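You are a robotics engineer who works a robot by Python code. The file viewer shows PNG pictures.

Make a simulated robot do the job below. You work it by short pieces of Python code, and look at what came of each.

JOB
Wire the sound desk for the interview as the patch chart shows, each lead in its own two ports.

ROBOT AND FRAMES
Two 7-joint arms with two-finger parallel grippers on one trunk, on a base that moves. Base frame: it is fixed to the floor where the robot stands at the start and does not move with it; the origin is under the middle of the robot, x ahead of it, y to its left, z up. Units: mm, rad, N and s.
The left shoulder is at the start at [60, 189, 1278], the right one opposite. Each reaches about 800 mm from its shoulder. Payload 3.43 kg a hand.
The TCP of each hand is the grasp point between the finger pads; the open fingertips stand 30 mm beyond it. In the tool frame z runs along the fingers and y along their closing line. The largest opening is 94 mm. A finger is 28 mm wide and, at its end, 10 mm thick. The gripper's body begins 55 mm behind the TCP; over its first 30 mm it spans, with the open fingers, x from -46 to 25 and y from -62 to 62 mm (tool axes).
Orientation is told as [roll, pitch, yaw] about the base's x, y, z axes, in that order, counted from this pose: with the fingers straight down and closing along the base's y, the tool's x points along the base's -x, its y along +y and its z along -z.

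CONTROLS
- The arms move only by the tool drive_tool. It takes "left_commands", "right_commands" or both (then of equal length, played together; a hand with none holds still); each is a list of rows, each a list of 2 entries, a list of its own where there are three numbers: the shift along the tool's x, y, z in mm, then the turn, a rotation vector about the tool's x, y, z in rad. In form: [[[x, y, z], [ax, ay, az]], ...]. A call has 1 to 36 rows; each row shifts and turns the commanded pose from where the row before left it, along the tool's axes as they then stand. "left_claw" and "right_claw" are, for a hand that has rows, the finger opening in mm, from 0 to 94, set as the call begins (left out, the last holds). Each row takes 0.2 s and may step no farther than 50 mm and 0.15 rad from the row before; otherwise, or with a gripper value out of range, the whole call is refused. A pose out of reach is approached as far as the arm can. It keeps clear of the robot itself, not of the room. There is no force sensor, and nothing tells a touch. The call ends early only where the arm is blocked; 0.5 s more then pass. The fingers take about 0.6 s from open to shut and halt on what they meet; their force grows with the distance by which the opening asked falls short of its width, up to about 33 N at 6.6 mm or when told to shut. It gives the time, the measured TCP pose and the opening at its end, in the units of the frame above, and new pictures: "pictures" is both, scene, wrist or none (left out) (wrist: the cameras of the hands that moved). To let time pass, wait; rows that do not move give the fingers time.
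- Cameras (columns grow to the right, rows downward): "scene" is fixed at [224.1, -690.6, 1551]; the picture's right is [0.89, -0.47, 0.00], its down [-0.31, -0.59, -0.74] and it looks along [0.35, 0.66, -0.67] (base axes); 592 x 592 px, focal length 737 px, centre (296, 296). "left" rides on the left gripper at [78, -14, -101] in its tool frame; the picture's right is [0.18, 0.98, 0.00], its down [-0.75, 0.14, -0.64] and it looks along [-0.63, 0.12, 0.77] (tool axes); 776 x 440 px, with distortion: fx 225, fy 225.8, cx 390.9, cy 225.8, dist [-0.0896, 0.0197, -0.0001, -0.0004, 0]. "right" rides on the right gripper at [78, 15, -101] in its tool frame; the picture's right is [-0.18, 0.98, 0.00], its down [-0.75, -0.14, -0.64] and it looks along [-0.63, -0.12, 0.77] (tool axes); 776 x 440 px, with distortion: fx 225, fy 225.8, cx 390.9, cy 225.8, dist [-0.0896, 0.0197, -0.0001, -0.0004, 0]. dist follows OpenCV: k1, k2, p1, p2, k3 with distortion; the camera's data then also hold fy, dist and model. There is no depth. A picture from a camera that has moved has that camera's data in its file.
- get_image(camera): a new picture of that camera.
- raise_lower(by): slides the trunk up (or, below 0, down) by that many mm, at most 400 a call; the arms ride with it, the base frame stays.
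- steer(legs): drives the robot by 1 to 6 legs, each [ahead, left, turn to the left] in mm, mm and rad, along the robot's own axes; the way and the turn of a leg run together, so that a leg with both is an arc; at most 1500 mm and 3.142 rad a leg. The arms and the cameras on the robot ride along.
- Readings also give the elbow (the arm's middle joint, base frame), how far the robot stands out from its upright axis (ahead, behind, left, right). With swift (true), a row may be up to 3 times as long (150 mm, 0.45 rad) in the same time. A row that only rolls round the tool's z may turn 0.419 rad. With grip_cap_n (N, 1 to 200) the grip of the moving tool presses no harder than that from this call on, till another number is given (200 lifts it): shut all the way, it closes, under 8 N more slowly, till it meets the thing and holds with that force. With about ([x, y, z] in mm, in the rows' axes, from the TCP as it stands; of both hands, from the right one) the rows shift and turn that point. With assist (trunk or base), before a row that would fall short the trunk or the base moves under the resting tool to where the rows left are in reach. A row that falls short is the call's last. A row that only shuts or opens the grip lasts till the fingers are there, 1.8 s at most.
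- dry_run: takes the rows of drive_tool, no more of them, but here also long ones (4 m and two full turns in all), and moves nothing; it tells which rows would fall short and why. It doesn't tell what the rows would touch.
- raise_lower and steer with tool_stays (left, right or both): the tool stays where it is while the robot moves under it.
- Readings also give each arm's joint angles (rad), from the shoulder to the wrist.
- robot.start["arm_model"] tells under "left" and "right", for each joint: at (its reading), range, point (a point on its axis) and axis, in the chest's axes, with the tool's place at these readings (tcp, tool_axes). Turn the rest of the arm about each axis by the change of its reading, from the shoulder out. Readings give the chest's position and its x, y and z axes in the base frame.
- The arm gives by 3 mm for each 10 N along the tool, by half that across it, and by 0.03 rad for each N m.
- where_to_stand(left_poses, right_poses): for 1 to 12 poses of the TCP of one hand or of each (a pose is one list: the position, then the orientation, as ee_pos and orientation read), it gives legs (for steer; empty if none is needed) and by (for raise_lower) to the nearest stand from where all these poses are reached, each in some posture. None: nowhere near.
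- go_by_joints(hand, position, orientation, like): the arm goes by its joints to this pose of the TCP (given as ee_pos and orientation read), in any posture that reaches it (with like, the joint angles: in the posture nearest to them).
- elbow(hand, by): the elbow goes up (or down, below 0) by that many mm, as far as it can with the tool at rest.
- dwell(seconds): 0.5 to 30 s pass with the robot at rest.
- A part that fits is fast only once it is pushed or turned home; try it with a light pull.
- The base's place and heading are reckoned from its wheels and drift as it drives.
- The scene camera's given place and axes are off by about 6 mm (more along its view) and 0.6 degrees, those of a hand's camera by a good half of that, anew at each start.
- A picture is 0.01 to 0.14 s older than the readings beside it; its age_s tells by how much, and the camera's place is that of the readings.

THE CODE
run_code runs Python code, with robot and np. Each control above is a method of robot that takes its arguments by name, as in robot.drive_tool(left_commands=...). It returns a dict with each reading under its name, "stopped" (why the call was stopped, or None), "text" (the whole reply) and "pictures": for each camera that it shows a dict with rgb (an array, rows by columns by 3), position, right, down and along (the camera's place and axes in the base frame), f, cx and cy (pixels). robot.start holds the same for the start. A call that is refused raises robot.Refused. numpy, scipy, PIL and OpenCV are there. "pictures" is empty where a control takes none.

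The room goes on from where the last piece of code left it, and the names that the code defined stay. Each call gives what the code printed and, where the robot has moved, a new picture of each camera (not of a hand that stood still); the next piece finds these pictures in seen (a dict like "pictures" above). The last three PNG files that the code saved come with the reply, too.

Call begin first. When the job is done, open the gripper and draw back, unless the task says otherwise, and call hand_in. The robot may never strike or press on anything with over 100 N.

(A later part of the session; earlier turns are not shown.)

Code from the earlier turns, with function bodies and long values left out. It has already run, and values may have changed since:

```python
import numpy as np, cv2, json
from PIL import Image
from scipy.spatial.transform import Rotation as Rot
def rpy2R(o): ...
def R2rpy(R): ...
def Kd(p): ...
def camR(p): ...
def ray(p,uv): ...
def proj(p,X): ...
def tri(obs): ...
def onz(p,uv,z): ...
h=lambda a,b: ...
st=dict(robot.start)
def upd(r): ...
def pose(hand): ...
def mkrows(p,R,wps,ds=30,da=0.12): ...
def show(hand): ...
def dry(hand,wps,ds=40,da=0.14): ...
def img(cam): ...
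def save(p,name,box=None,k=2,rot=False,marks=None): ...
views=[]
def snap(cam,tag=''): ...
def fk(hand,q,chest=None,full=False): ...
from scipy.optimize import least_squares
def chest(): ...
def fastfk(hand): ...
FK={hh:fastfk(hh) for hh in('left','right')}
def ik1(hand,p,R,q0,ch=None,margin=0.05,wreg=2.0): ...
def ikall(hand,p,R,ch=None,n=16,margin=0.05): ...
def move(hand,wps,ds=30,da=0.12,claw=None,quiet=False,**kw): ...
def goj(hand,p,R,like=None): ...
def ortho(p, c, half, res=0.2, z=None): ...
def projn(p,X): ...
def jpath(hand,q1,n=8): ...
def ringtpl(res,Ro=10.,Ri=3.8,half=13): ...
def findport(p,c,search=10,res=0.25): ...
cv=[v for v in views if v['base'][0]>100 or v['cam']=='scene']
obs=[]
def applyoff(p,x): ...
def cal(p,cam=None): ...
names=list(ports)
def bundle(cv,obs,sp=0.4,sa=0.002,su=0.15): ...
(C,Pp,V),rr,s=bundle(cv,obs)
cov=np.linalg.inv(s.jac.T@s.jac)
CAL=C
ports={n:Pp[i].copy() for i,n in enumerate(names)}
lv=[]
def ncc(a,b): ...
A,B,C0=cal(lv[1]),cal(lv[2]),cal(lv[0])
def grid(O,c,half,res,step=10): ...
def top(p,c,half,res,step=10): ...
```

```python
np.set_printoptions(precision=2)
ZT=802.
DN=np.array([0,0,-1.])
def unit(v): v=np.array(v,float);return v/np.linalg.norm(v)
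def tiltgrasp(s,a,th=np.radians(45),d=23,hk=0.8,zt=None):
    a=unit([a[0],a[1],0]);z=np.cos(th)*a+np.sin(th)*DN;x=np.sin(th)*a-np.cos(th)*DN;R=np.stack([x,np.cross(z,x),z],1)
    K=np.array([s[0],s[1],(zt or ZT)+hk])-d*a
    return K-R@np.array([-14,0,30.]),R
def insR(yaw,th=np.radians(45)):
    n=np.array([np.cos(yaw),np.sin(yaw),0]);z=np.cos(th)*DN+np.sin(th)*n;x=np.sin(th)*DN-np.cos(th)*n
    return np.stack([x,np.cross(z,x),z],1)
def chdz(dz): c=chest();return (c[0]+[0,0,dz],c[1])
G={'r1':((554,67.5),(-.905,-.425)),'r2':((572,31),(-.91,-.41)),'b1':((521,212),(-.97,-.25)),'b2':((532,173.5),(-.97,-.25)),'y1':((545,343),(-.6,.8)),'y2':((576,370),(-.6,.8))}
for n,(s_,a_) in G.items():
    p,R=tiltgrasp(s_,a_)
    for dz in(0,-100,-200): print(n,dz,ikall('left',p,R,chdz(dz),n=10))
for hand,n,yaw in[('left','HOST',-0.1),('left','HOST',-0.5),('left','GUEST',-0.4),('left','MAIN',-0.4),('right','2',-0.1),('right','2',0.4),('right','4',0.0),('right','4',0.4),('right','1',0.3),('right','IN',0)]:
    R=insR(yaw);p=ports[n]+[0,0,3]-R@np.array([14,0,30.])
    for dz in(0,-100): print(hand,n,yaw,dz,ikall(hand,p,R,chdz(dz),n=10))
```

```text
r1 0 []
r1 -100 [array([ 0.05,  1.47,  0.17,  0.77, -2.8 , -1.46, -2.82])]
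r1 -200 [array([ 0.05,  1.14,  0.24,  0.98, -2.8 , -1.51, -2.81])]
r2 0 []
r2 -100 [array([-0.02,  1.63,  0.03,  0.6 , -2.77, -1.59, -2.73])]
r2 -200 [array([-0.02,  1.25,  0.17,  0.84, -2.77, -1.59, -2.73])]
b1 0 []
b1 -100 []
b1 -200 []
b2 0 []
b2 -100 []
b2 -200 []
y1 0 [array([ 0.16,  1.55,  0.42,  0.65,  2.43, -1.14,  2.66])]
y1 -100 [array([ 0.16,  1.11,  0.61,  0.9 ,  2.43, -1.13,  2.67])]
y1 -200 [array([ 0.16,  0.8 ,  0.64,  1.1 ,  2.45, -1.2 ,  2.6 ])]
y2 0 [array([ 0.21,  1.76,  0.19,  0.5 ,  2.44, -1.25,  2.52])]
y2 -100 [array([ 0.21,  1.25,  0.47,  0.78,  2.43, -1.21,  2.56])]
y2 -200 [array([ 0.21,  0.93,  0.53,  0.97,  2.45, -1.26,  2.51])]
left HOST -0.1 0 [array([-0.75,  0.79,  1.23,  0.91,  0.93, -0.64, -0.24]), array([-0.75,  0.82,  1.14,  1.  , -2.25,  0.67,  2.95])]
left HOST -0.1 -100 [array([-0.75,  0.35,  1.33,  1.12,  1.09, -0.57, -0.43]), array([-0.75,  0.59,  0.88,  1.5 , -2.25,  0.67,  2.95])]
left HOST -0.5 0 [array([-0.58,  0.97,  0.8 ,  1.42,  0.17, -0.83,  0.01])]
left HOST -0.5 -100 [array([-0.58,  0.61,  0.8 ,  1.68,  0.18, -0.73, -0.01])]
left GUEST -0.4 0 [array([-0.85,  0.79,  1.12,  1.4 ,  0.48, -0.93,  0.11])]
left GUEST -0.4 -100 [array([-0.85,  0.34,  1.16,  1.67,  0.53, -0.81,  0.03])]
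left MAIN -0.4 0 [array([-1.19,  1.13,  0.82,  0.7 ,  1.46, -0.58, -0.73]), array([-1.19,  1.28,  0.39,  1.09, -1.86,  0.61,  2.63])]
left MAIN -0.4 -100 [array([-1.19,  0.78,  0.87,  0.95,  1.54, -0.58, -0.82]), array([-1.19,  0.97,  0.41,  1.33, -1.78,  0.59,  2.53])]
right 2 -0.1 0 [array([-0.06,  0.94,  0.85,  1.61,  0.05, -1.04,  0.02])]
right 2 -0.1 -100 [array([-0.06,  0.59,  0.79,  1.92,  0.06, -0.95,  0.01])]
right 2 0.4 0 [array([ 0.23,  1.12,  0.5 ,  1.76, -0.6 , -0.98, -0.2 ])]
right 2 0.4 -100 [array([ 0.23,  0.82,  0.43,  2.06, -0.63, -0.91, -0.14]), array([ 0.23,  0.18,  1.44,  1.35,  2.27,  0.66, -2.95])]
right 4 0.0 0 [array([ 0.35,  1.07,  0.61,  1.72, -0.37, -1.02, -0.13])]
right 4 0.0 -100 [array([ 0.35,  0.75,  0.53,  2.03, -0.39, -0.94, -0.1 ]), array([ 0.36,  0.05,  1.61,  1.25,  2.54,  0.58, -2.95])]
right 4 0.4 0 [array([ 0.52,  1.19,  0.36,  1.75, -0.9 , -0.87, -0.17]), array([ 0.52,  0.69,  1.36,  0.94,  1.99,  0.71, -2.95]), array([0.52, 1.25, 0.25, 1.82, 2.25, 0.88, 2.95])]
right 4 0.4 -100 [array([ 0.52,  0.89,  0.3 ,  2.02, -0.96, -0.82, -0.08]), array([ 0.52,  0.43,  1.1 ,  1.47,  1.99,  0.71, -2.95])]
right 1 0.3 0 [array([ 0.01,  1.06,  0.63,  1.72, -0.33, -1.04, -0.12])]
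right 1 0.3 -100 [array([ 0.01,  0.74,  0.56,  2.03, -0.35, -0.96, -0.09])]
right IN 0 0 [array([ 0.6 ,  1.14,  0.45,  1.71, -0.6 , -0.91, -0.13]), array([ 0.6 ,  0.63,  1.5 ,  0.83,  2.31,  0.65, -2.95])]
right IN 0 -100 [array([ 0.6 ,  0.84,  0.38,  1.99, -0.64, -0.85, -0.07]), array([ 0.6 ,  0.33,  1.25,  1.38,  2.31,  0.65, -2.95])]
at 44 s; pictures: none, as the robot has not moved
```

```python
TY=-0.093;Tm=np.array([[np.cos(TY),np.sin(TY),0],[-np.sin(TY),np.cos(TY),0],[0,0,1]])
def sdbox(P,lo,hi):
    d=np.maximum(np.array(lo)-P,P-np.array(hi));return np.linalg.norm(np.maximum(d,0),axis=1)+np.minimum(d.max(1),0)
def envd(P):
    U=np.atleast_2d(P)@Tm.T
    nrm=unit([-259,0,148])
    chartd=np.maximum.reduce([(U-[655,0,808])@nrm,U[:,1]-25,-410-U[:,1],U[:,2]-1075])
    return {'table':sdbox(U,[405,-425,0],[850,512,ZT]),'box':sdbox(U,[432,-385,800],[622,5,859]),'knob':sdbox(U,[455,-180,800],[530,-105,875]),'chart':chartd,'back':848-U[:,0],'left':510-U[:,1],'drawer':sdbox(U,[350,-1500,0],[850,-480,860])}
def handpts(hand,w=40):
    sy=-14 if hand=='left' else 15;L=[]
    for x in(-11,11):
        for y in(-1,1):
            for z in(27,0,-30): L.append([x,y*(w/2+7),z,3])
    for x in(-20,20):
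        for y in(-1,1):
            for z in(-60,-90,-125): L.append([x,y*max(45,w/2+10),z,5])
    for y in(-35,0,35):
        for z in(-62,-100,-125): L.append([-42,y,z,5])
    L+=[[86,sy,-111,26],[55,sy/2,-135,12],[0,0,-150,48],[0,0,-205,62]]
    return np.array(L,float)
def spheres(hand,q,ch=None,w=40):
    cp,cR=ch or chest();a,B,P,_=FK[hand](q);a=cR@a+cp;B=cR@B;P=P@cR.T+cp
    H=handpts(hand,w);S=[np.c_[H[:,:3]@B.T+a,H[:,3]]]
    S.append(np.array([np.r_[P[3]+(P[5]-P[3])*t,r] for t,r in((0,75),(.25,65),(.5,60),(.75,55))]+[np.r_[P[2],70]]))
    return np.vstack(S),a,B
def clear(S):
    D=envd(S[:,:3]);m={k:(v-S[:,3]).min() for k,v in D.items()};k=min(m,key=m.get);return k,round(m[k]),int((D[k]-S[:,3]).argmin())
def other(h_): return 'right' if h_=='left' else 'left'
def pair(S1,S2): return round((np.linalg.norm(S1[:,None,:3]-S2[None,:,:3],axis=2)-S1[:,None,3]-S2[None,:,3]).min())
def check(hand,wps,ch=None,q0=None,start=None,w=40,every=3,qo=None):
    if isinstance(wps,tuple): wps=[wps]
    p,R=start or pose(hand);q=np.array(st[hand+'_joint angles'] if q0 is None else q0,float)
    So=spheres(other(hand),np.array(st[other(hand)+'_joint angles'] if qo is None else qo),ch)[0]
    rows=mkrows(p,R,wps,25,0.1);worst=('',1e9,0);we=0;wp_=1e9
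    for i,(d,rv) in enumerate(rows):
        p=p+R@np.array(d);R=R@Rot.from_rotvec(rv).as_matrix()
        q,e=ik1(hand,p,R,q,ch,0.02,wreg=3);S=spheres(hand,q,ch,w)[0];c=clear(S);pr=pair(S,So);we=max(we,e);wp_=min(wp_,pr)
        if c[1]<worst[1]: worst=c
        if every and(i%every==every-1 or i==len(rows)-1): print(i,p.round(0),q,round(e,1),c,pr)
    print('worst',worst,'ikerr',round(we,1),'other arm',wp_);return q
def fkw(hand,q,ch=None):
    cp,cR=ch or chest();a,B,_,_=FK[hand](np.array(q,float));return cR@a+cp,cR@B
def jwps(hand,q0,q1,n,ch=None): return [fkw(hand,np.array(q0)+(np.array(q1)-q0)*t,ch) for t in np.linspace(0,1,n+1)[1:]]
ch=chdz(-170)
def rotz(a): return Rot.from_rotvec([0,0,a]).as_matrix()
aa=rotz(0.08)@np.array([-.905,-.425,0])
pg,Rg=tiltgrasp((554,67.5),aa)
qg=ikall('left',pg+[0,0,70],Rg,ch,n=10);print(qg)
qa=np.array([0.25,0.5,0.5,1.6,0,-0.6,0]);print(fkw('left',qa,ch))
qb=np.array([0.25,0.5,0.5,1.4,-1.4,-1.0,-1.2]);print(fkw('left',qb,ch))
wps=jwps('left',qa,qb,4,ch)+jwps('left',qb,qg[0],4,ch)+[(pg,Rg)]
check('left',wps,ch,qa,fkw('left',qa,ch))
```

```text
[array([ 0.07,  1.01,  0.27,  1.07, -2.76, -1.51, -2.76])]
(array([ 772.87,  259.02, 1011.58]), array([[-0.41, -0.15,  0.9 ],
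       [-0.06,  0.99,  0.14],
       [-0.91,  0.  , -0.42]]))
(array([ 748.66,   83.06, 1072.57]), array([[ 0.79, -0.14,  0.59],
       [ 0.48, -0.46, -0.75],
       [ 0.37,  0.88, -0.3 ]]))
2 [ 782.  241. 1026.] [ 0.25  0.5   0.5   1.59 -0.14 -0.66 -0.14] 0.0 ('back', 58, 0) 325
5 [ 791.  223. 1040.] [ 0.25  0.5   0.5   1.57 -0.29 -0.7  -0.26] 0.0 ('back', 47, 3) 326
8 [ 795.  202. 1051.] [ 0.25  0.5   0.5   1.55 -0.44 -0.75 -0.4 ] 0.0 ('back', 39, 3) 326
11 [ 796.  181. 1061.] [ 0.25  0.5   0.49  1.53 -0.59 -0.79 -0.53] 0.0 ('back', 35, 3) 326
14 [ 795.  160. 1069.] [ 0.25  0.51  0.49  1.51 -0.74 -0.83 -0.65] 0.0 ('back', 33, 9) 326
17 [ 788.  140. 1073.] [ 0.25  0.51  0.49  1.49 -0.89 -0.88 -0.79] 0.0 ('back', 38, 9) 326
20 [ 781.  119. 1077.] [ 0.25  0.51  0.48  1.46 -1.05 -0.9  -0.9 ] 0.0 ('back', 44, 9) 326
23 [ 767.  104. 1075.] [ 0.26  0.51  0.48  1.45 -1.2  -0.96 -1.04] 0.0 ('back', 60, 9) 327
26 [ 753.   88. 1073.] [ 0.25  0.51  0.48  1.42 -1.35 -0.99 -1.17] 0.0 ('back', 76, 6) 326
29 [ 738.   71. 1061.] [ 0.25  0.54  0.48  1.38 -1.49 -1.06 -1.32] 0.0 ('chart', 73, 3) 327
32 [ 721.   54. 1043.] [ 0.23  0.59  0.48  1.32 -1.64 -1.11 -1.48] 0.0 ('chart', 64, 9) 328
35 [ 703.   40. 1024.] [ 0.2   0.63  0.48  1.27 -1.79 -1.16 -1.64] 0.0 ('chart', 67, 6) 328
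38 [ 682.   35. 1004.] [ 0.19  0.68  0.48  1.21 -1.94 -1.23 -1.8 ] 0.0 ('chart', 53, 6) 329
41 [662.  29. 983.] [ 0.16  0.71  0.48  1.16 -2.09 -1.27 -1.96] 0.0 ('chart', 50, 6) 328
44 [642.  36. 964.] [ 0.15  0.77  0.47  1.09 -2.23 -1.35 -2.12] 0.0 ('chart', 58, 0) 330
47 [623.  43. 945.] [ 0.13  0.81  0.46  1.05 -2.38 -1.4  -2.29] 0.0 ('chart', 68, 0) 329
50 [607.  56. 929.] [ 0.11  0.87  0.45  0.99 -2.52 -1.47 -2.46] 0.0 ('chart', 77, 1) 330
53 [593.  73. 914.] [ 0.09  0.92  0.43  0.94 -2.67 -1.53 -2.63] 0.0 ('table', 82, 0) 330
56 [584.  84. 881.] [ 0.07  1.    0.44  0.9  -2.76 -1.52 -2.76] 0.0 ('table', 49, 0) 330
58 [584.  85. 834.] [ 0.07  1.12  0.43  0.83 -2.76 -1.48 -2.78] 0.0 ('table', 2, 0) 336
worst ('table', 2, 0) ikerr 0.0 other arm 325
at 44 s; pictures: none, as the robot has not moved
```

```python
qa=np.array([0.25,0.55,0.3,1.9,0,-0.5,0]);qb=np.array([0.25,0.55,0.3,1.7,-1.4,-0.9,-1.3]);qc=np.array([0.12,0.85,0.35,1.15,-2.6,-1.45,-2.6])
q0=np.array(st['left_joint angles'])
wps=jwps('left',q0,qa,3)+jwps('left',qa,qb,4)+jwps('left',qb,qc,4)
check('left',wps,every=5)
print(len(mkrows(*pose('left'),wps,40,0.14)))
dry('left',wps[:7])
```

```text
4 [ 680.  190. 1031.] [ 0.14  0.8   0.2   1.72 -0.01  0.05 -0.03] 0.0 ('back', 163, 0) 329
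9 [ 704.  232. 1101.] [ 0.22  0.63  0.24  1.87  0.   -0.35 -0.02] 0.0 ('back', 134, 0) 329
14 [ 722.  234. 1146.] [ 0.24  0.57  0.27  1.91 -0.13 -0.57 -0.15] 0.0 ('back', 119, 0) 329
19 [ 740.  207. 1166.] [ 0.25  0.57  0.26  1.88 -0.39 -0.63 -0.38] 0.0 ('back', 92, 3) 329
24 [ 747.  175. 1183.] [ 0.25  0.58  0.25  1.84 -0.64 -0.7  -0.62] 0.0 ('back', 80, 3) 329
29 [ 744.  144. 1194.] [ 0.25  0.58  0.25  1.81 -0.88 -0.78 -0.86] 0.0 ('back', 80, 9) 330
34 [ 732.  115. 1201.] [ 0.26  0.58  0.24  1.78 -1.14 -0.84 -1.09] 0.0 ('back', 92, 9) 330
39 [ 713.   89. 1203.] [ 0.25  0.58  0.23  1.74 -1.39 -0.9  -1.31] 0.0 ('back', 118, 9) 330
44 [ 696.   64. 1191.] [ 0.23  0.65  0.23  1.66 -1.61 -1.01 -1.55] 0.0 ('back', 112, 33) 332
49 [ 674.   47. 1175.] [ 0.21  0.71  0.22  1.56 -1.82 -1.11 -1.78] 0.0 ('back', 117, 33) 333
54 [ 648.   39. 1157.] [ 0.18  0.77  0.21  1.47 -2.05 -1.2  -2.02] 0.0 ('back', 138, 33) 333
59 [ 619.   45. 1133.] [ 0.15  0.84  0.2   1.38 -2.3  -1.3  -2.29] 0.0 ('back', 135, 36) 333
64 [ 595.   69. 1112.] [ 0.13  0.92  0.18  1.28 -2.55 -1.42 -2.56] 0.0 ('back', 116, 36) 334
65 [ 590.   74. 1108.] [ 0.12  0.93  0.18  1.27 -2.6  -1.43 -2.61] 0.0 ('back', 114, 36) 333
worst ('back', 78, 3) ikerr 0.1 other arm 328
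48
29 every row is in reach
at 44 s; pictures: scene
```

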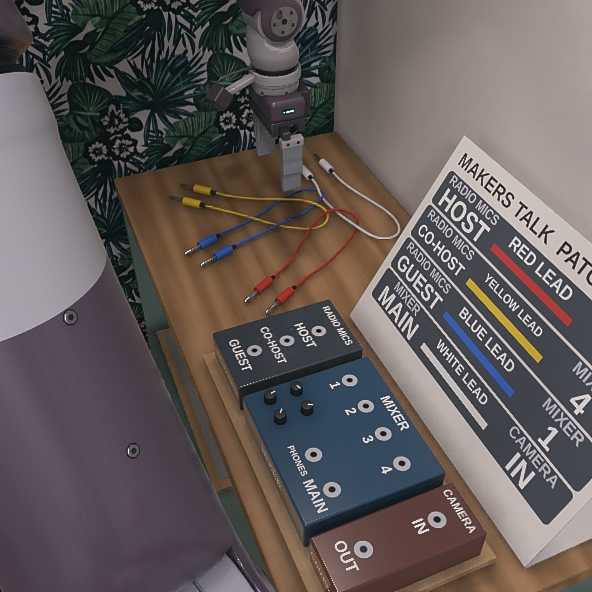

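```python
ok=move('left',wps[:3],claw=32)
if ok: ok=move('left',wps[3:7])
if ok: ok=move('left',wps[7:])
print(st['chest position'],st['trunk travel left (down, up)'])
```

```text
left pos [710.7, 249.2, 1135.8] ori [0.001, -0.892, 0.154] w 31.9 q [0.25, -0.192, 1.6, 0.876, 0.024, -0.037, -0.023] stopped None
left pos [713.2, 89.9, 1202.1] ori [1.074, 0.354, -2.638] w 31.9 q [0.246, 0.047, 1.304, 0.89, -1.655, -0.88, -0.909] stopped None
left pos [588.7, 72.5, 1108.2] ori [0.006, 0.816, 0.825] w 31.9 q [0.12, 0.59, 1.121, 0.375, -2.59, -1.679, -2.463] stopped None
[120.3, -11.9, 1275.5] [-849.0, 141.0]
at 56 s; pictures: scene, left
```

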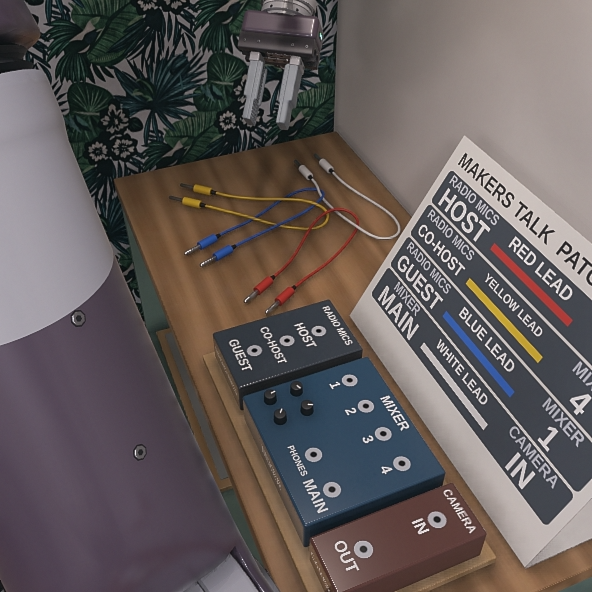

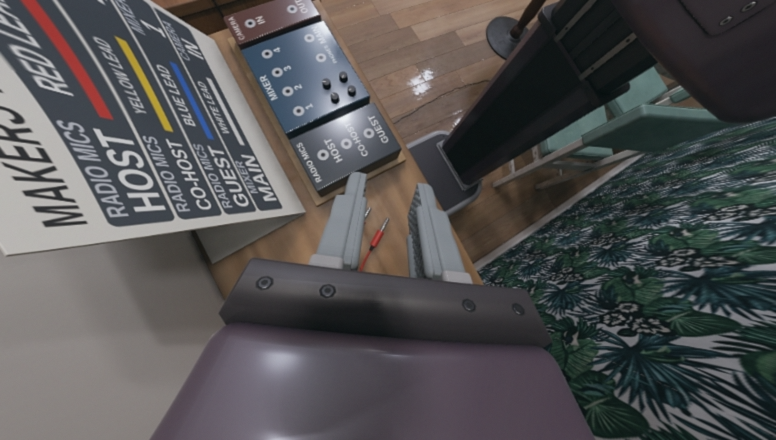

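```python
r=upd(robot.raise_lower(by=-150,tool_stays='right'));show('left');show('right');print(st['chest position'],r['stopped'])
pg,Rg=tiltgrasp((554,67.5),rotz(0.08)@np.array([-.905,-.425,0]))
check('left',(pg+[0,0,45],Rg),every=1)
dry('left',[(pg+[0,0,45],Rg),(pg,Rg)])
```

```text
left pos [589.6, 72.6, 1020.3] ori [0.009, 0.818, 0.827] w 31.9 q [0.12, 0.599, 1.141, 0.335, -2.59, -1.688, -2.454] stopped None
right pos [231.7, -562.1, 1098.1] ori [-0.001, 0.108, -1.395] w 94.1 q [1.285, 0.454, -0.04, 1.922, 0.002, 0.911, 0.012] stopped None
[120.1, -12.3, 1190.7] None
0 [589.  75. 997.] [ 0.11  0.7   1.1   0.3  -2.62 -1.69 -2.5 ] 0.0 ('back', 110, 36) 324
1 [588.  77. 973.] [ 0.11  0.78  1.07  0.28 -2.65 -1.68 -2.55] 0.0 ('back', 106, 36) 326
2 [587.  79. 950.] [ 0.1   0.87  1.03  0.25 -2.68 -1.67 -2.59] 0.0 ('back', 102, 36) 329
3 [586.  81. 926.] [ 0.09  0.96  0.98  0.22 -2.71 -1.66 -2.63] 0.0 ('table', 94, 0) 332
4 [585.  83. 902.] [ 0.08  1.06  0.92  0.2  -2.74 -1.65 -2.67] 0.0 ('table', 71, 0) 335
5 [584.  85. 879.] [ 0.07  1.17  0.85  0.17 -2.76 -1.65 -2.71] 0.0 ('table', 47, 3) 339
worst ('table', 47, 3) ikerr 0.0 other arm 324
6 every row is in reach
at 58 s; pictures: scene, left
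```

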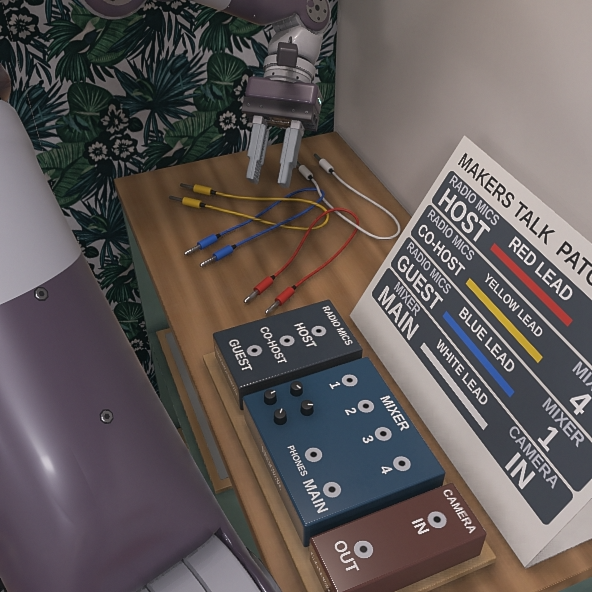

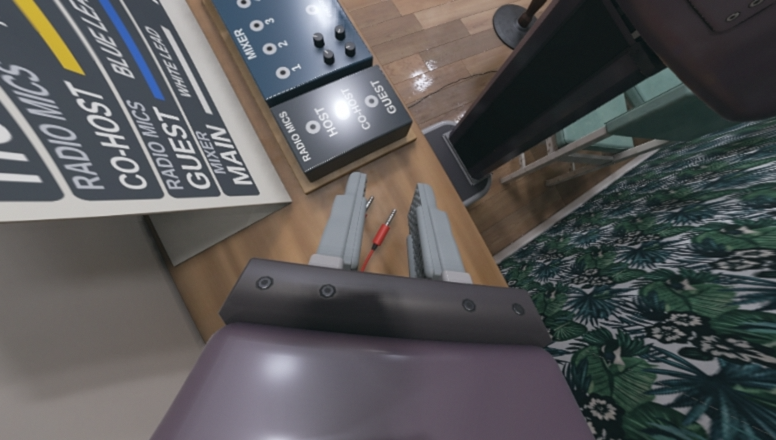

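```python
print(r['text'][:400])
r=upd(robot.raise_lower(by=-60));print(st['chest position'])
v1=snap('left','r1')
move('left',(pg+[0,0,45],Rg))
v2=snap('left','r1')
save(v2,'a.png',(280,100,500,280),5)
```

```text
time_s: 58.4
left_ee_pos: [589.6, 72.6, 1020.3]
left_orientation: [0.009, 0.818, 0.827]
left_width: 31.9
left_joint angles: [0.12, 0.599, 1.141, 0.335, -2.59, -1.688, -2.454]
left_elbow: [435.0, 178.5, 1261.7]
right_ee_pos: [231.7, -562.1, 1098.1]
right_orientation: [-0.001, 0.108, -1.395]
right_width: 94.1
right_joint angles: [1.285, 0.454, -0.04, 1.922, 0.002, 0.911, 0.012]
right_elbow: [192.2, 
[120.6, -11.6, 1130.3]
left pos [584.9, 84.8, 878.4] ori [0.005, 0.785, 0.521] w 31.9 q [0.066, 0.925, 0.948, 0.291, -2.766, -1.676, -2.693] stopped None
at 61 s; pictures: scene, right, left, a.png
```

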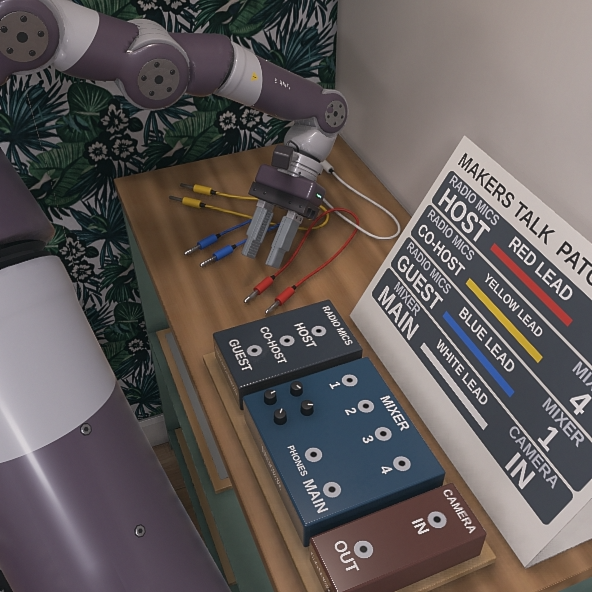

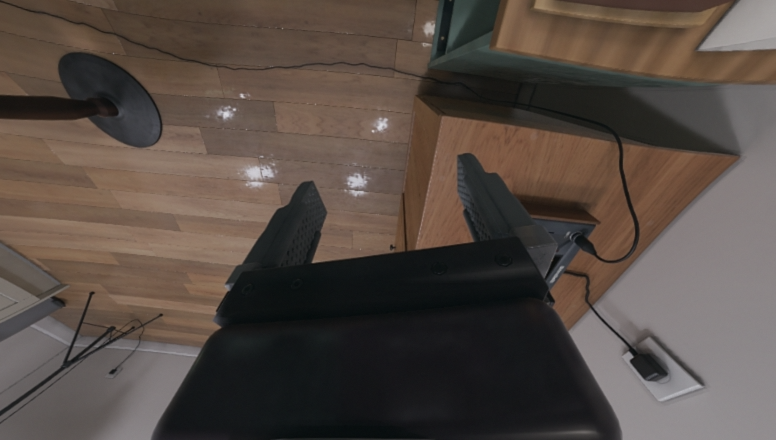

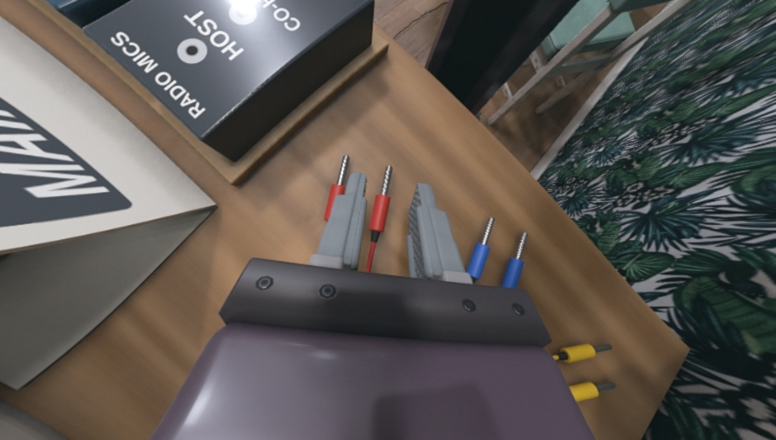

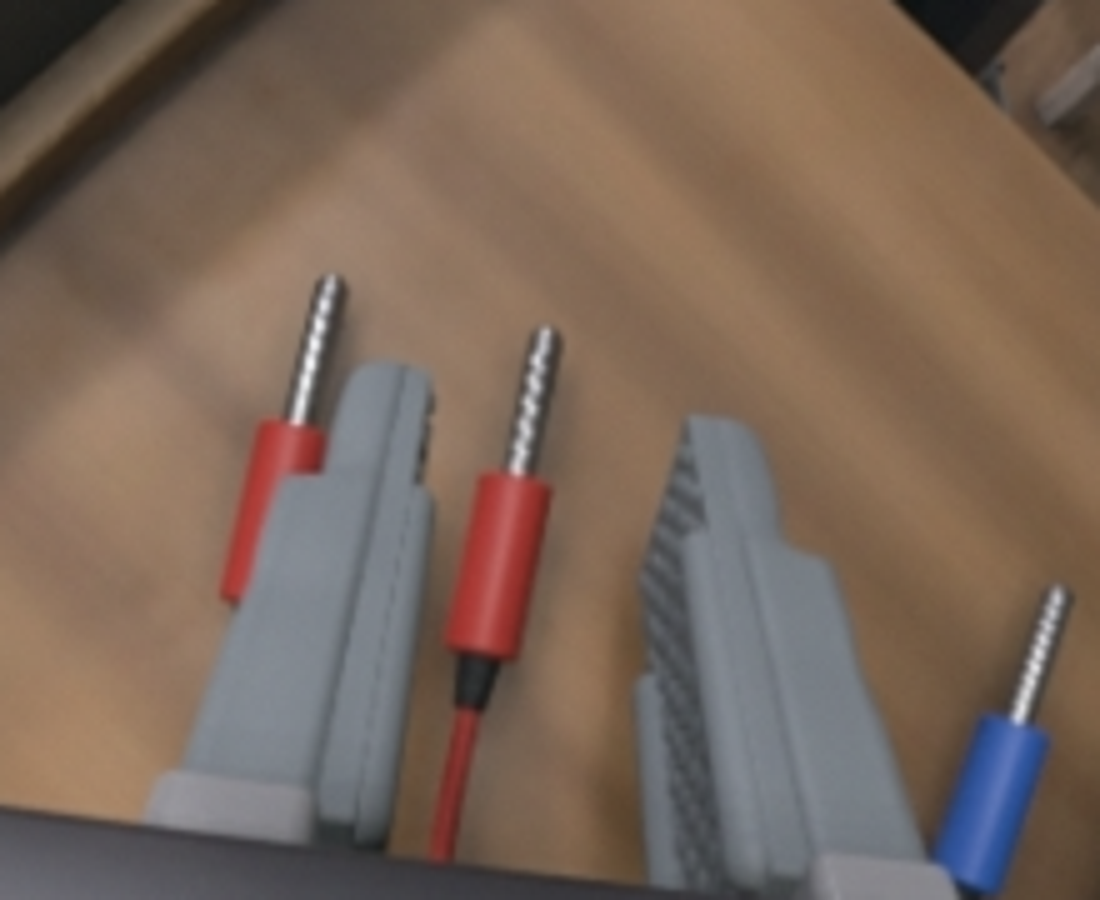

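```python
from scipy.spatial import ConvexHull
def basis(a):
    a=unit(a);e1=unit(np.cross(a,[0,0,1] if abs(a[2])<0.9 else [1,0,0]));return a,e1,np.cross(a,e1)
RB,LB,RP,LP=7.,32.,3.17,30.
def circ(c,a,r,n=48):
    a,e1,e2=basis(a);t=np.linspace(0,2*np.pi,n,endpoint=False);return c+r*(np.outer(np.cos(t),e1)+np.outer(np.sin(t),e2))
def hull(uv): return uv[ConvexHull(uv).vertices]
def bodyhull(p,s,a,rb=None,lb=None): return hull(projn(p,np.vstack([circ(s,a,rb or RB),circ(s-(lb or LB)*unit(a),a,rb or RB)])))
def pinhull(p,s,a):
    a=unit(a);P=[circ(s,a,RP,24)]+[circ(s+a*(LP-RP+RP*np.sin(t)),a,RP*np.cos(t)+1e-3,24) for t in np.linspace(0,np.pi/2,6)]
    return hull(projn(p,np.vstack(P)))
def sdhull(H,U):
    E=np.roll(H,-1,0)-H;N=np.c_[E[:,1],-E[:,0]];N/=np.linalg.norm(N,axis=1)[:,None]+1e-12
    return ((U[:,None,:]-H[None])*N[None]).sum(2).max(1)
def colmap(rgb,col):
    f=rgb.astype(np.float32)+4;r,g,b=f[...,0],f[...,1],f[...,2];t=r+g+b
    return {'red':(r-1.9*g)/t+0.0,'blue':(b-1.6*r)/t,'yellow':(g-1.9*b)/t*((r<1.6*g))-0.2*(r>=1.6*g)}[col]
def contour(p,s,a,col,tol=3.,thr=0.0):
    H=bodyhull(p,s,a);lo=np.maximum(H.min(0)-10,0).astype(int);hi=(H.max(0)+10).astype(int);k=4
    crop=cv2.resize(p['rgb'][lo[1]:hi[1],lo[0]:hi[0]],None,fx=k,fy=k,interpolation=cv2.INTER_CUBIC)
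    m=(colmap(crop,col)>thr).astype(np.uint8);n,lab,stt,cen=cv2.connectedComponentsWithStats(m)
    if n<2: return np.zeros((0,2))
    c0=(H.mean(0)-lo)*k;i=1+np.argmax(stt[1:,4]/(1+np.linalg.norm(cen[1:]-c0,axis=1)/20)**2)
    cs,_=cv2.findContours((lab==i).astype(np.uint8),cv2.RETR_EXTERNAL,cv2.CHAIN_APPROX_NONE)
    U=(max(cs,key=len)[::2,0,:]+.5)/k-.5+lo;return U
def fitplug(ps,s,a,col,zfix=None,freesize=False,it=1):
    s=np.array(s,float);a=unit(a);Us=[contour(p,s,a,col) for p in ps];a0,e1,e2=basis(a)
    def mk(x): return s+x[:3],unit(a0+e1*x[3]+e2*x[4])
    def res(x):
        s1,a1=mk(x);r=[sdhull(bodyhull(p,s1,a1,RB+x[5],LB+x[6]),U)-x[7+i] for i,(p,U) in enumerate(zip(ps,Us))]
        r.append(x[5:7]*(0.01 if freesize else 100));r.append(x[7:]*3)
        if zfix is not None: r.append([(s1[2]-zfix)*100,a1[2]*1000])
        return np.concatenate(r)
    o=least_squares(res,np.zeros(7+len(ps)),loss='soft_l1',f_scale=1,diff_step=None,x_scale=[1,1,1,.05,.05,1,1]+[.3]*len(ps))
    o=least_squares(res,o.x,loss='cauchy',f_scale=.4,x_scale=[1,1,1,.05,.05,1,1]+[.3]*len(ps))
    s1,a1=mk(o.x);print('fit',s1,a1.round(3),'size',o.x[5:7],'bias',o.x[7:],'med',np.median(np.abs(o.fun)).round(2));return s1,a1
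def overlay(p,s,a,half=40,k=8,extra=None,ctr=None):
    c=projn(p,np.array(s if ctr is None else ctr))[0];x0,y0=int(c[0]-half),int(c[1]-half)
    I=np.array(Image.fromarray(p['rgb']).crop((x0,y0,x0+2*half,y0+2*half)).resize((2*half*k,2*half*k),Image.BICUBIC))
    f=lambda U:((np.array(U)-[x0,y0]+.5)*k-.5)
    if a is not None:
        for H in(bodyhull(p,s,a),pinhull(p,s,a)): cv2.polylines(I,[(f(H)*16).astype(np.int32)],True,(0,255,0),1,cv2.LINE_AA,4)
    if extra is not None:
        for E in extra: cv2.polylines(I,[(f(projn(p,E))*16).astype(np.int32)],True,(0,255,255),1,cv2.LINE_AA,4)
    return I
def fingers(p,hand=None,w=None,tp=None,tR=None):
    tp=p['tp'] if tp is None else tp;tR=p['tR'] if tR is None else tR;w=w or st[(hand or p['cam'])+'_width']
    return [np.array([[14,y,0],[14,y,30],[-14,y,30],[-14,y,0]])@tR.T+tp for y in(-w/2,w/2)]
def out(name,*ims):
    H=max(i.shape[0] for i in ims);Image.fromarray(np.hstack([np.pad(i,((0,H-i.shape[0]),(0,4),(0,0))) for i in ims])).save(name)
sc=snap('scene')
ps=[cal(v2),cal(lv[1]),cal(lv[0]),cal(lv[-1]),cal(sc)]
s1,a1=fitplug(ps,(554,67.5,809),(-.905,-.425,0),'red',freesize=True)
s1,a1=fitplug(ps,(554,67.5,809),(-.905,-.425,0),'red')
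out('a.png',*[overlay(p,s1,a1,36,5) for p in ps[:4]])
out('b.png',overlay(ps[0],s1,a1,70,7,fingers(v2)))
```

```text
fit [555.68  69.24 809.75] [-0.91 -0.43  0.01] size [ 0.01 -0.79] bias [-0.72 -0.68 -0.71  0.01 -0.01] med 0.21
fit [555.25  69.06 809.76] [-0.9  -0.43  0.03] size [ 0. -0.] bias [-0.73 -0.73 -0.72 -0.22 -0.08] med 0.27
at 61 s; pictures: a.png, b.png
```

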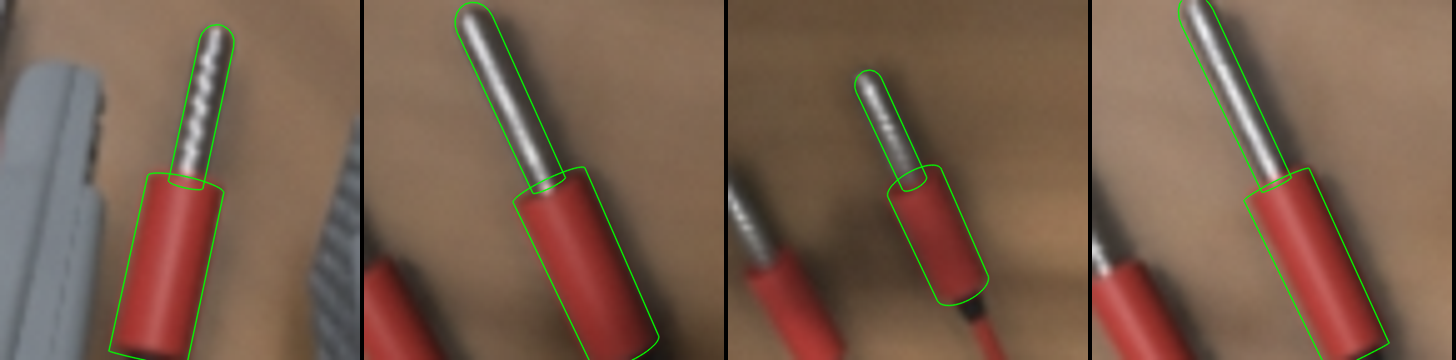

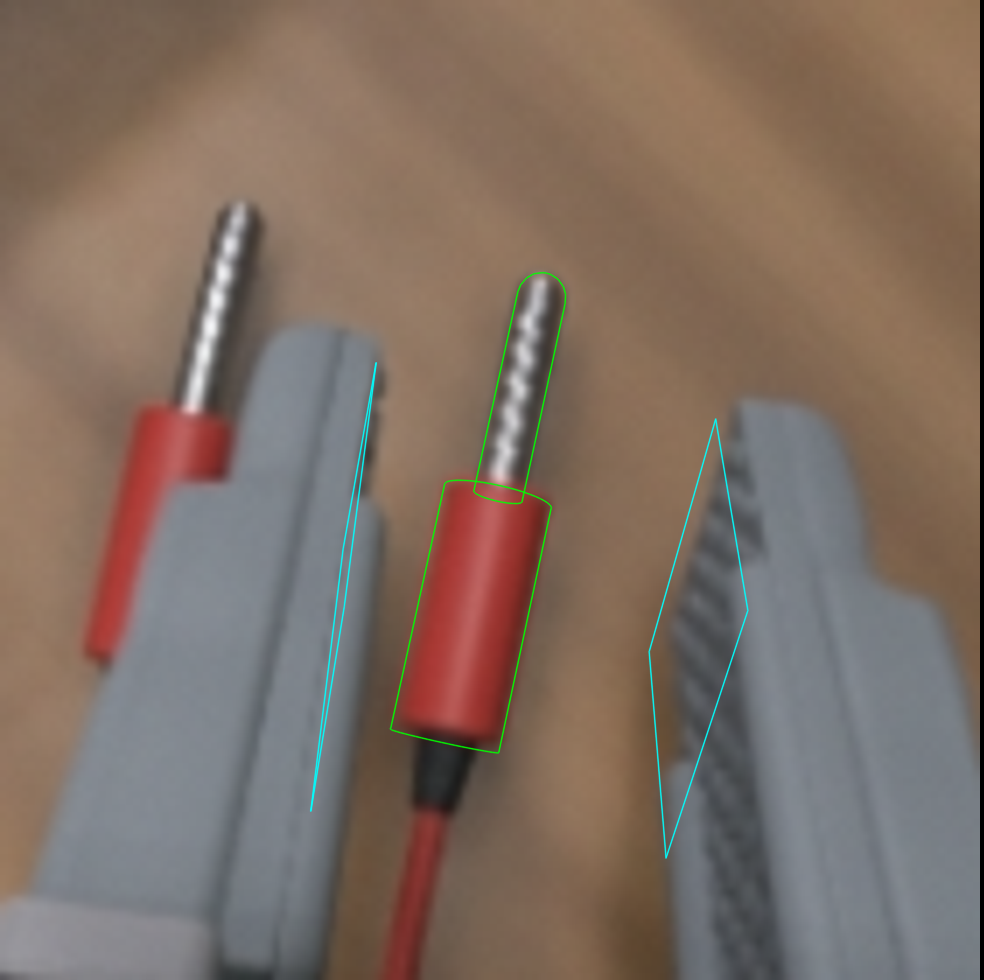

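```python
def intool(p):
    q=dict(p);tp,tR=p['tp'],p['tR'];q['position']=tR.T@(p['position']-tp)
    for k in('right','down','along'): q[k]=tR.T@p[k]
    q['tp']=np.zeros(3);q['tR']=np.eye(3);return q
Lv,Rv=lv[1],views[8]
print(Lv['cam'],Rv['cam'],intool(Lv)['position'],intool(Rv)['position'],intool(v2)['position'])
sl=[(528,566),(654,580),(937,610),(1038,615)];sr=[(495,579),(594,569),(877,537),(1006,520)]
for nm,f in(('raw',lambda p:p),('cal',cal)):
    print(nm)
    for a_,b_ in zip(sl,sr): print(tri([(intool(f(Lv)),h(*a_)),(intool(f(Rv)),h(*b_))]))
ims=[]
for V_ in(Lv,Rv):
    I=np.array(Image.fromarray(V_['rgb']).crop((200,130,580,330)).resize((380*4,200*4),Image.BICUBIC))
    for f,c in((lambda p:p,(255,0,0)),(cal,(0,255,0))):
        for E in fingers(V_,w=94): cv2.polylines(I,[(((projn(f(V_),E)-[200,130]+.5)*4-.5)*16).astype(np.int32)],True,c,1,cv2.LINE_AA,4)
    ims.append(I)
out('a.png',ims[0]);out('b.png',ims[1])
```

```text
left right [  78.05  -14.55 -101.47] [  78.6    14.82 -102.27] [ 79.71 -14.46 -99.68]
raw
(array([ 34.16, -34.22, -70.15]), [2.7, 2.7])
(array([ 32.01, -20.57, -68.47]), [2.7, 2.7])
(array([ 28.55,  17.79, -66.16]), [3.1, 3.1])
(array([ 27.55,  35.17, -65.21]), [2.9, 2.9])
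cal
(array([ 26.67, -37.68, -65.82]), [0.1, 0.1])
(array([ 26.02, -20.72, -65.19]), [0.2, 0.2])
(array([ 25.67,  21.79, -65.11]), [0.0, 0.0])
(array([ 25.88,  39.52, -64.99]), [0.3, 0.3])
at 61 s; pictures: a.png, b.png
```

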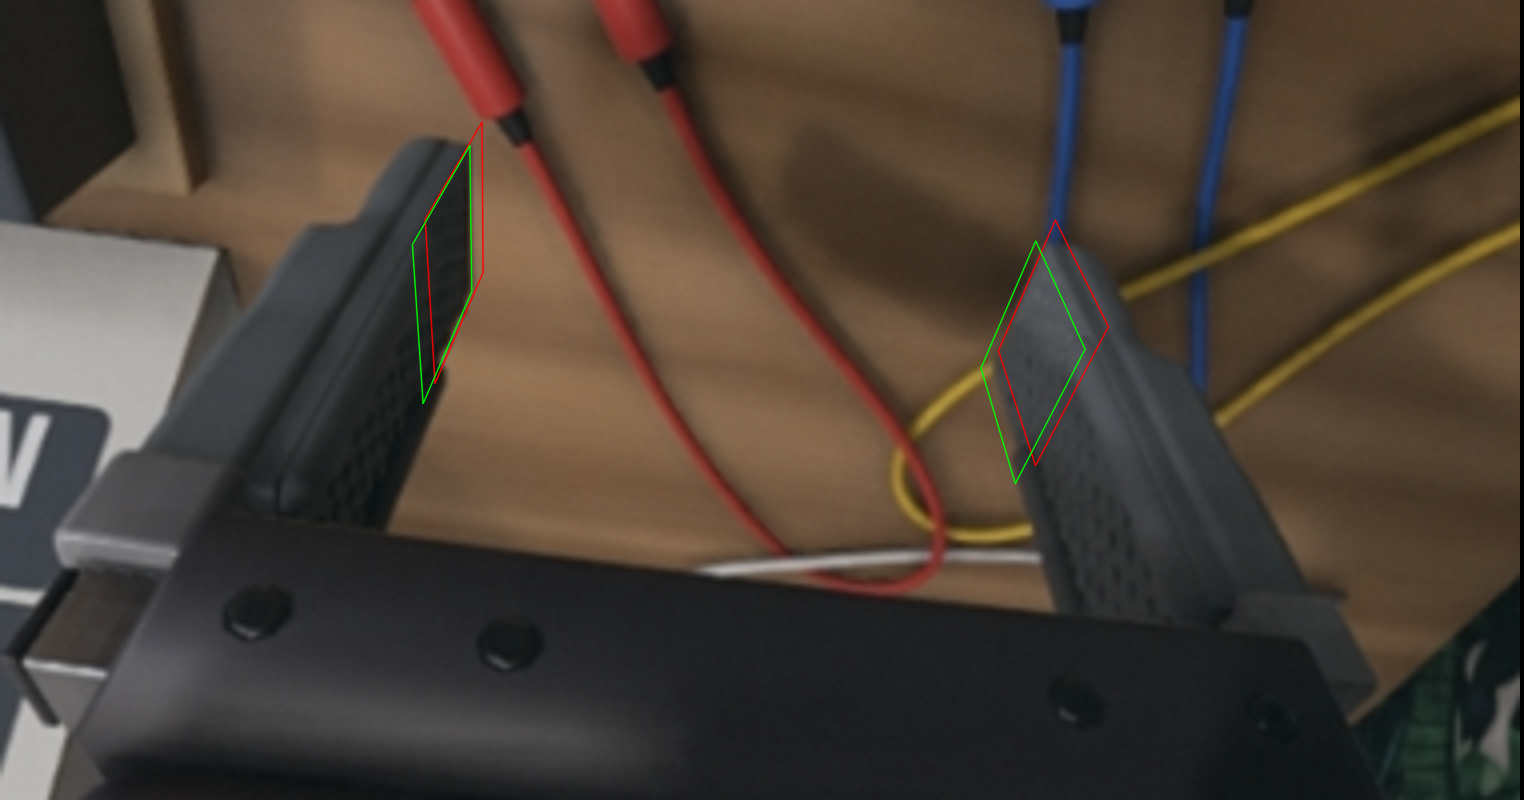

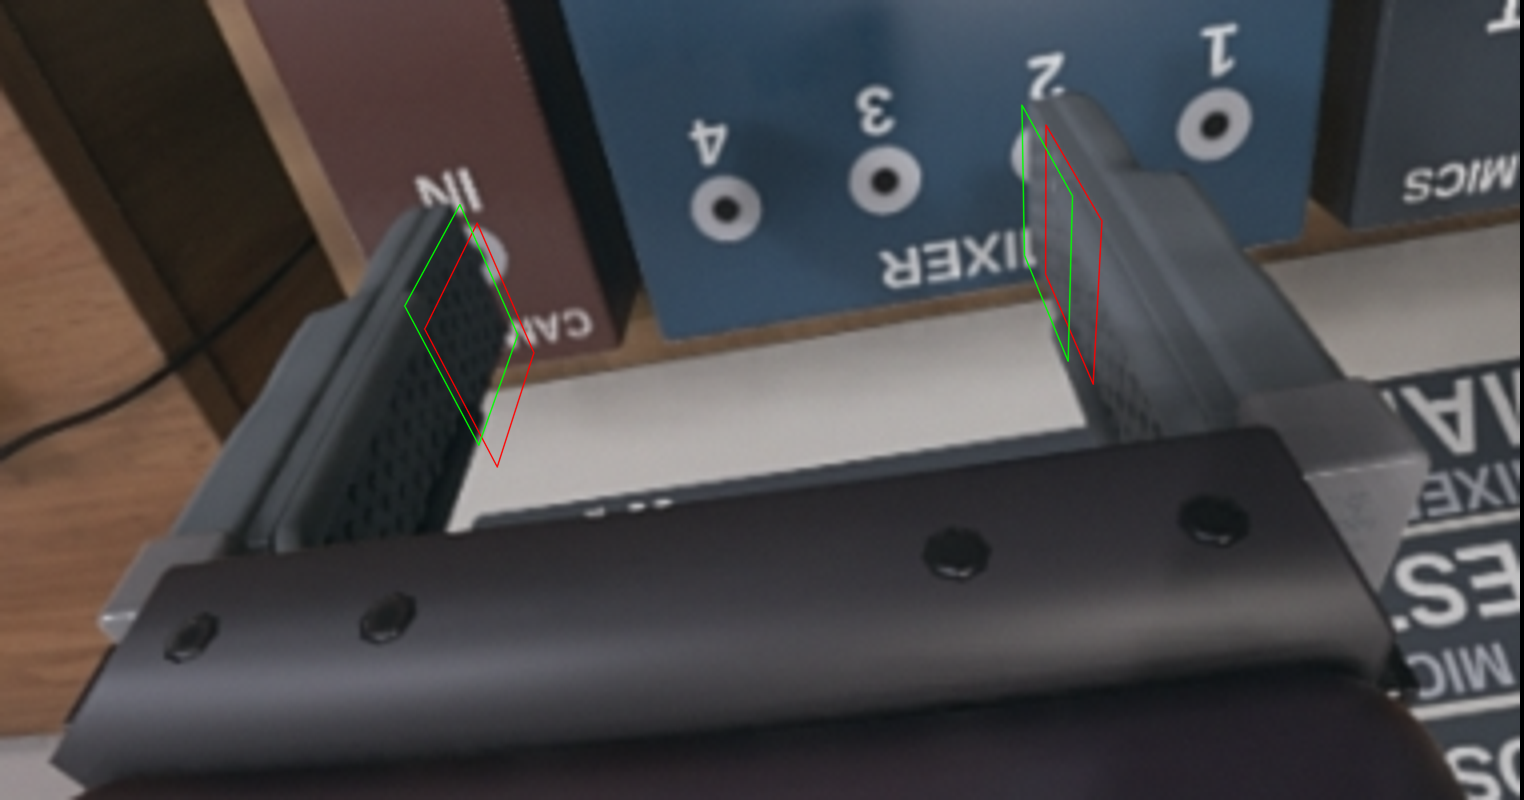

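```python
MOUNT={}
for c in('left','right'):
    vs=[intool(v) for v in views if v['cam']==c]
    P=np.array([v['position'] for v in vs]);Rs=Rot.from_matrix([camR(v) for v in vs]);Rm=Rs.mean()
    print(c,len(vs),P.mean(0),P.std(0),(Rm.inv()*Rs).as_rotvec().std(0)*1000,Rm.as_matrix().T.round(4).tolist())
    MOUNT[c]=[P.mean(0),Rm.as_matrix()]
# the two mounts are mirror images: average them
My=np.diag([1,-1,1.]);Mx=np.diag([-1,1,1.])
Rl=Rot.from_matrix([MOUNT['left'][1],My@MOUNT['right'][1]@Mx]).mean().as_matrix()
print(Rl.T.round(4).tolist())
MOUNT={'left':[np.array([78.2,-14.4,-101.]),Rl],'right':[np.array([78.2,14.6,-101.]),My@Rl@Mx]}
def tcp_from(p,cam):
    m,Rm=MOUNT[cam];Rc=camR(p);U,_,Vt=np.linalg.svd(Rc);R=U@Vt@Rm.T;return p['position']-R@m,R
for v in views:
    if v['cam']!='scene': v['tp0'],v['tR0']=v.get('tp0',v['tp']),v.get('tR0',v['tR']);v['tp'],v['tR']=tcp_from(v,v['cam'])
print([ (v['tp']-v['tp0']).round(1) for v in views if v['cam']=='left'])
a_,b_=img('left'),img('left');print(a_['position'],b_['position'],v2['position'])
out('b.png',overlay(cal(v2),s1,a1,70,7,fingers(v2)))
```

```text
left 17 [  78.5   -14.79 -101.13] [0.73 0.74 0.96] [1.15 1.46 1.68] [[0.1843, 0.9829, 0.0003], [-0.7533, 0.1414, -0.6423], [-0.6314, 0.1182, 0.7664]]
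right 9 [  77.93   15.27 -100.86] [0.93 0.56 0.62] [1.52 1.07 0.61] [[-0.1855, 0.9827, 0.0009], [-0.7539, -0.1417, -0.6416], [-0.6303, -0.1196, 0.7671]]
[[0.1849, 0.9828, -0.0003], [-0.7536, 0.1416, -0.642], [-0.6308, 0.1189, 0.7667]]
[array([-0.2, -0.5,  1.7]), array([-0.2,  0.1, -0.3]), array([-0.6,  1. , -0.3]), array([ 0.3, -1.7,  0.6]), array([-0.6, -1.1, -0.7]), array([-1.7, -0.5, -0. ]), array([-0.3,  0.6, -1.7]), array([-0. , -1. ,  0.9]), array([-0.4, -1.2,  0.8]), array([-0.5, -0.9,  1.3]), array([ 0.1, -0.1,  0.5]), array([-0.6,  0.3,  0.6]), array([-0.1, -1.3,  0.6]), array([-0.6, -0.9, -0.2]), array([-1.1,  0.1,  1.4]), array([ 0.1, -0.1, -1.9]), array([-1.7, -1. ,  0.1])]
[ 604.5   78.8 1005.2] [ 604.5   78.8 1005.2] [ 604.5   78.8 1005.2]
at 61 s; pictures: b.png
```

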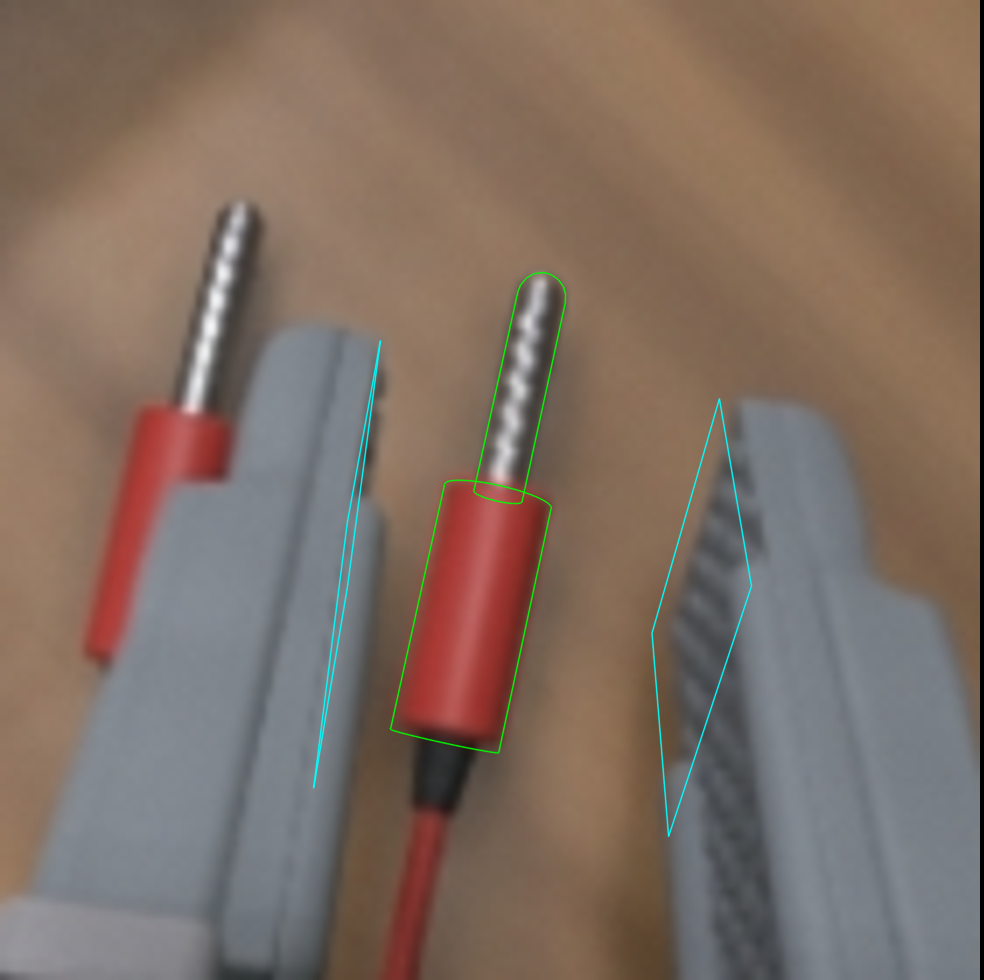

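```python
ZT=802.7
def pose(hand):
    return tcp_from(img(hand),hand)
def snap(cam,tag=''):
    p=dict(img(cam)); p['cam']=cam; p['tag']=tag; p['base']=list(st['robot x, y, heading'])
    if cam!='scene': p['tp'],p['tR']=tcp_from(p,cam)
    views.append(p); return p
pg,Rg=tiltgrasp(s1,rotz(0.05)@a1)
move('left',(pg+[0,0,12],Rg),ds=20);print(pose('left')[0]-pg)
move('left',(pg,Rg),ds=8);print(pose('left')[0]-pg)
v3=snap('left');sc=snap('scene')
out('a.png',overlay(cal(v3),s1,a1,60,6,fingers(v3)),overlay(cal(sc),s1,a1,45,8,fingers(v3)))
```

```text
left pos [585.6, 85.5, 846.2] ori [-0.001, 0.781, 0.493] w 31.9 q [0.063, 1.054, 0.88, 0.257, -2.779, -1.653, -2.721] stopped None
[ 1.35 -1.12 12.1 ]
left pos [584.5, 87.0, 834.7] ori [0.004, 0.793, 0.488] w 31.9 q [0.066, 1.119, 0.838, 0.244, -2.782, -1.658, -2.73] stopped None
[ 0.56  1.61 -0.18]
at 62 s; pictures: scene, left, a.png
```

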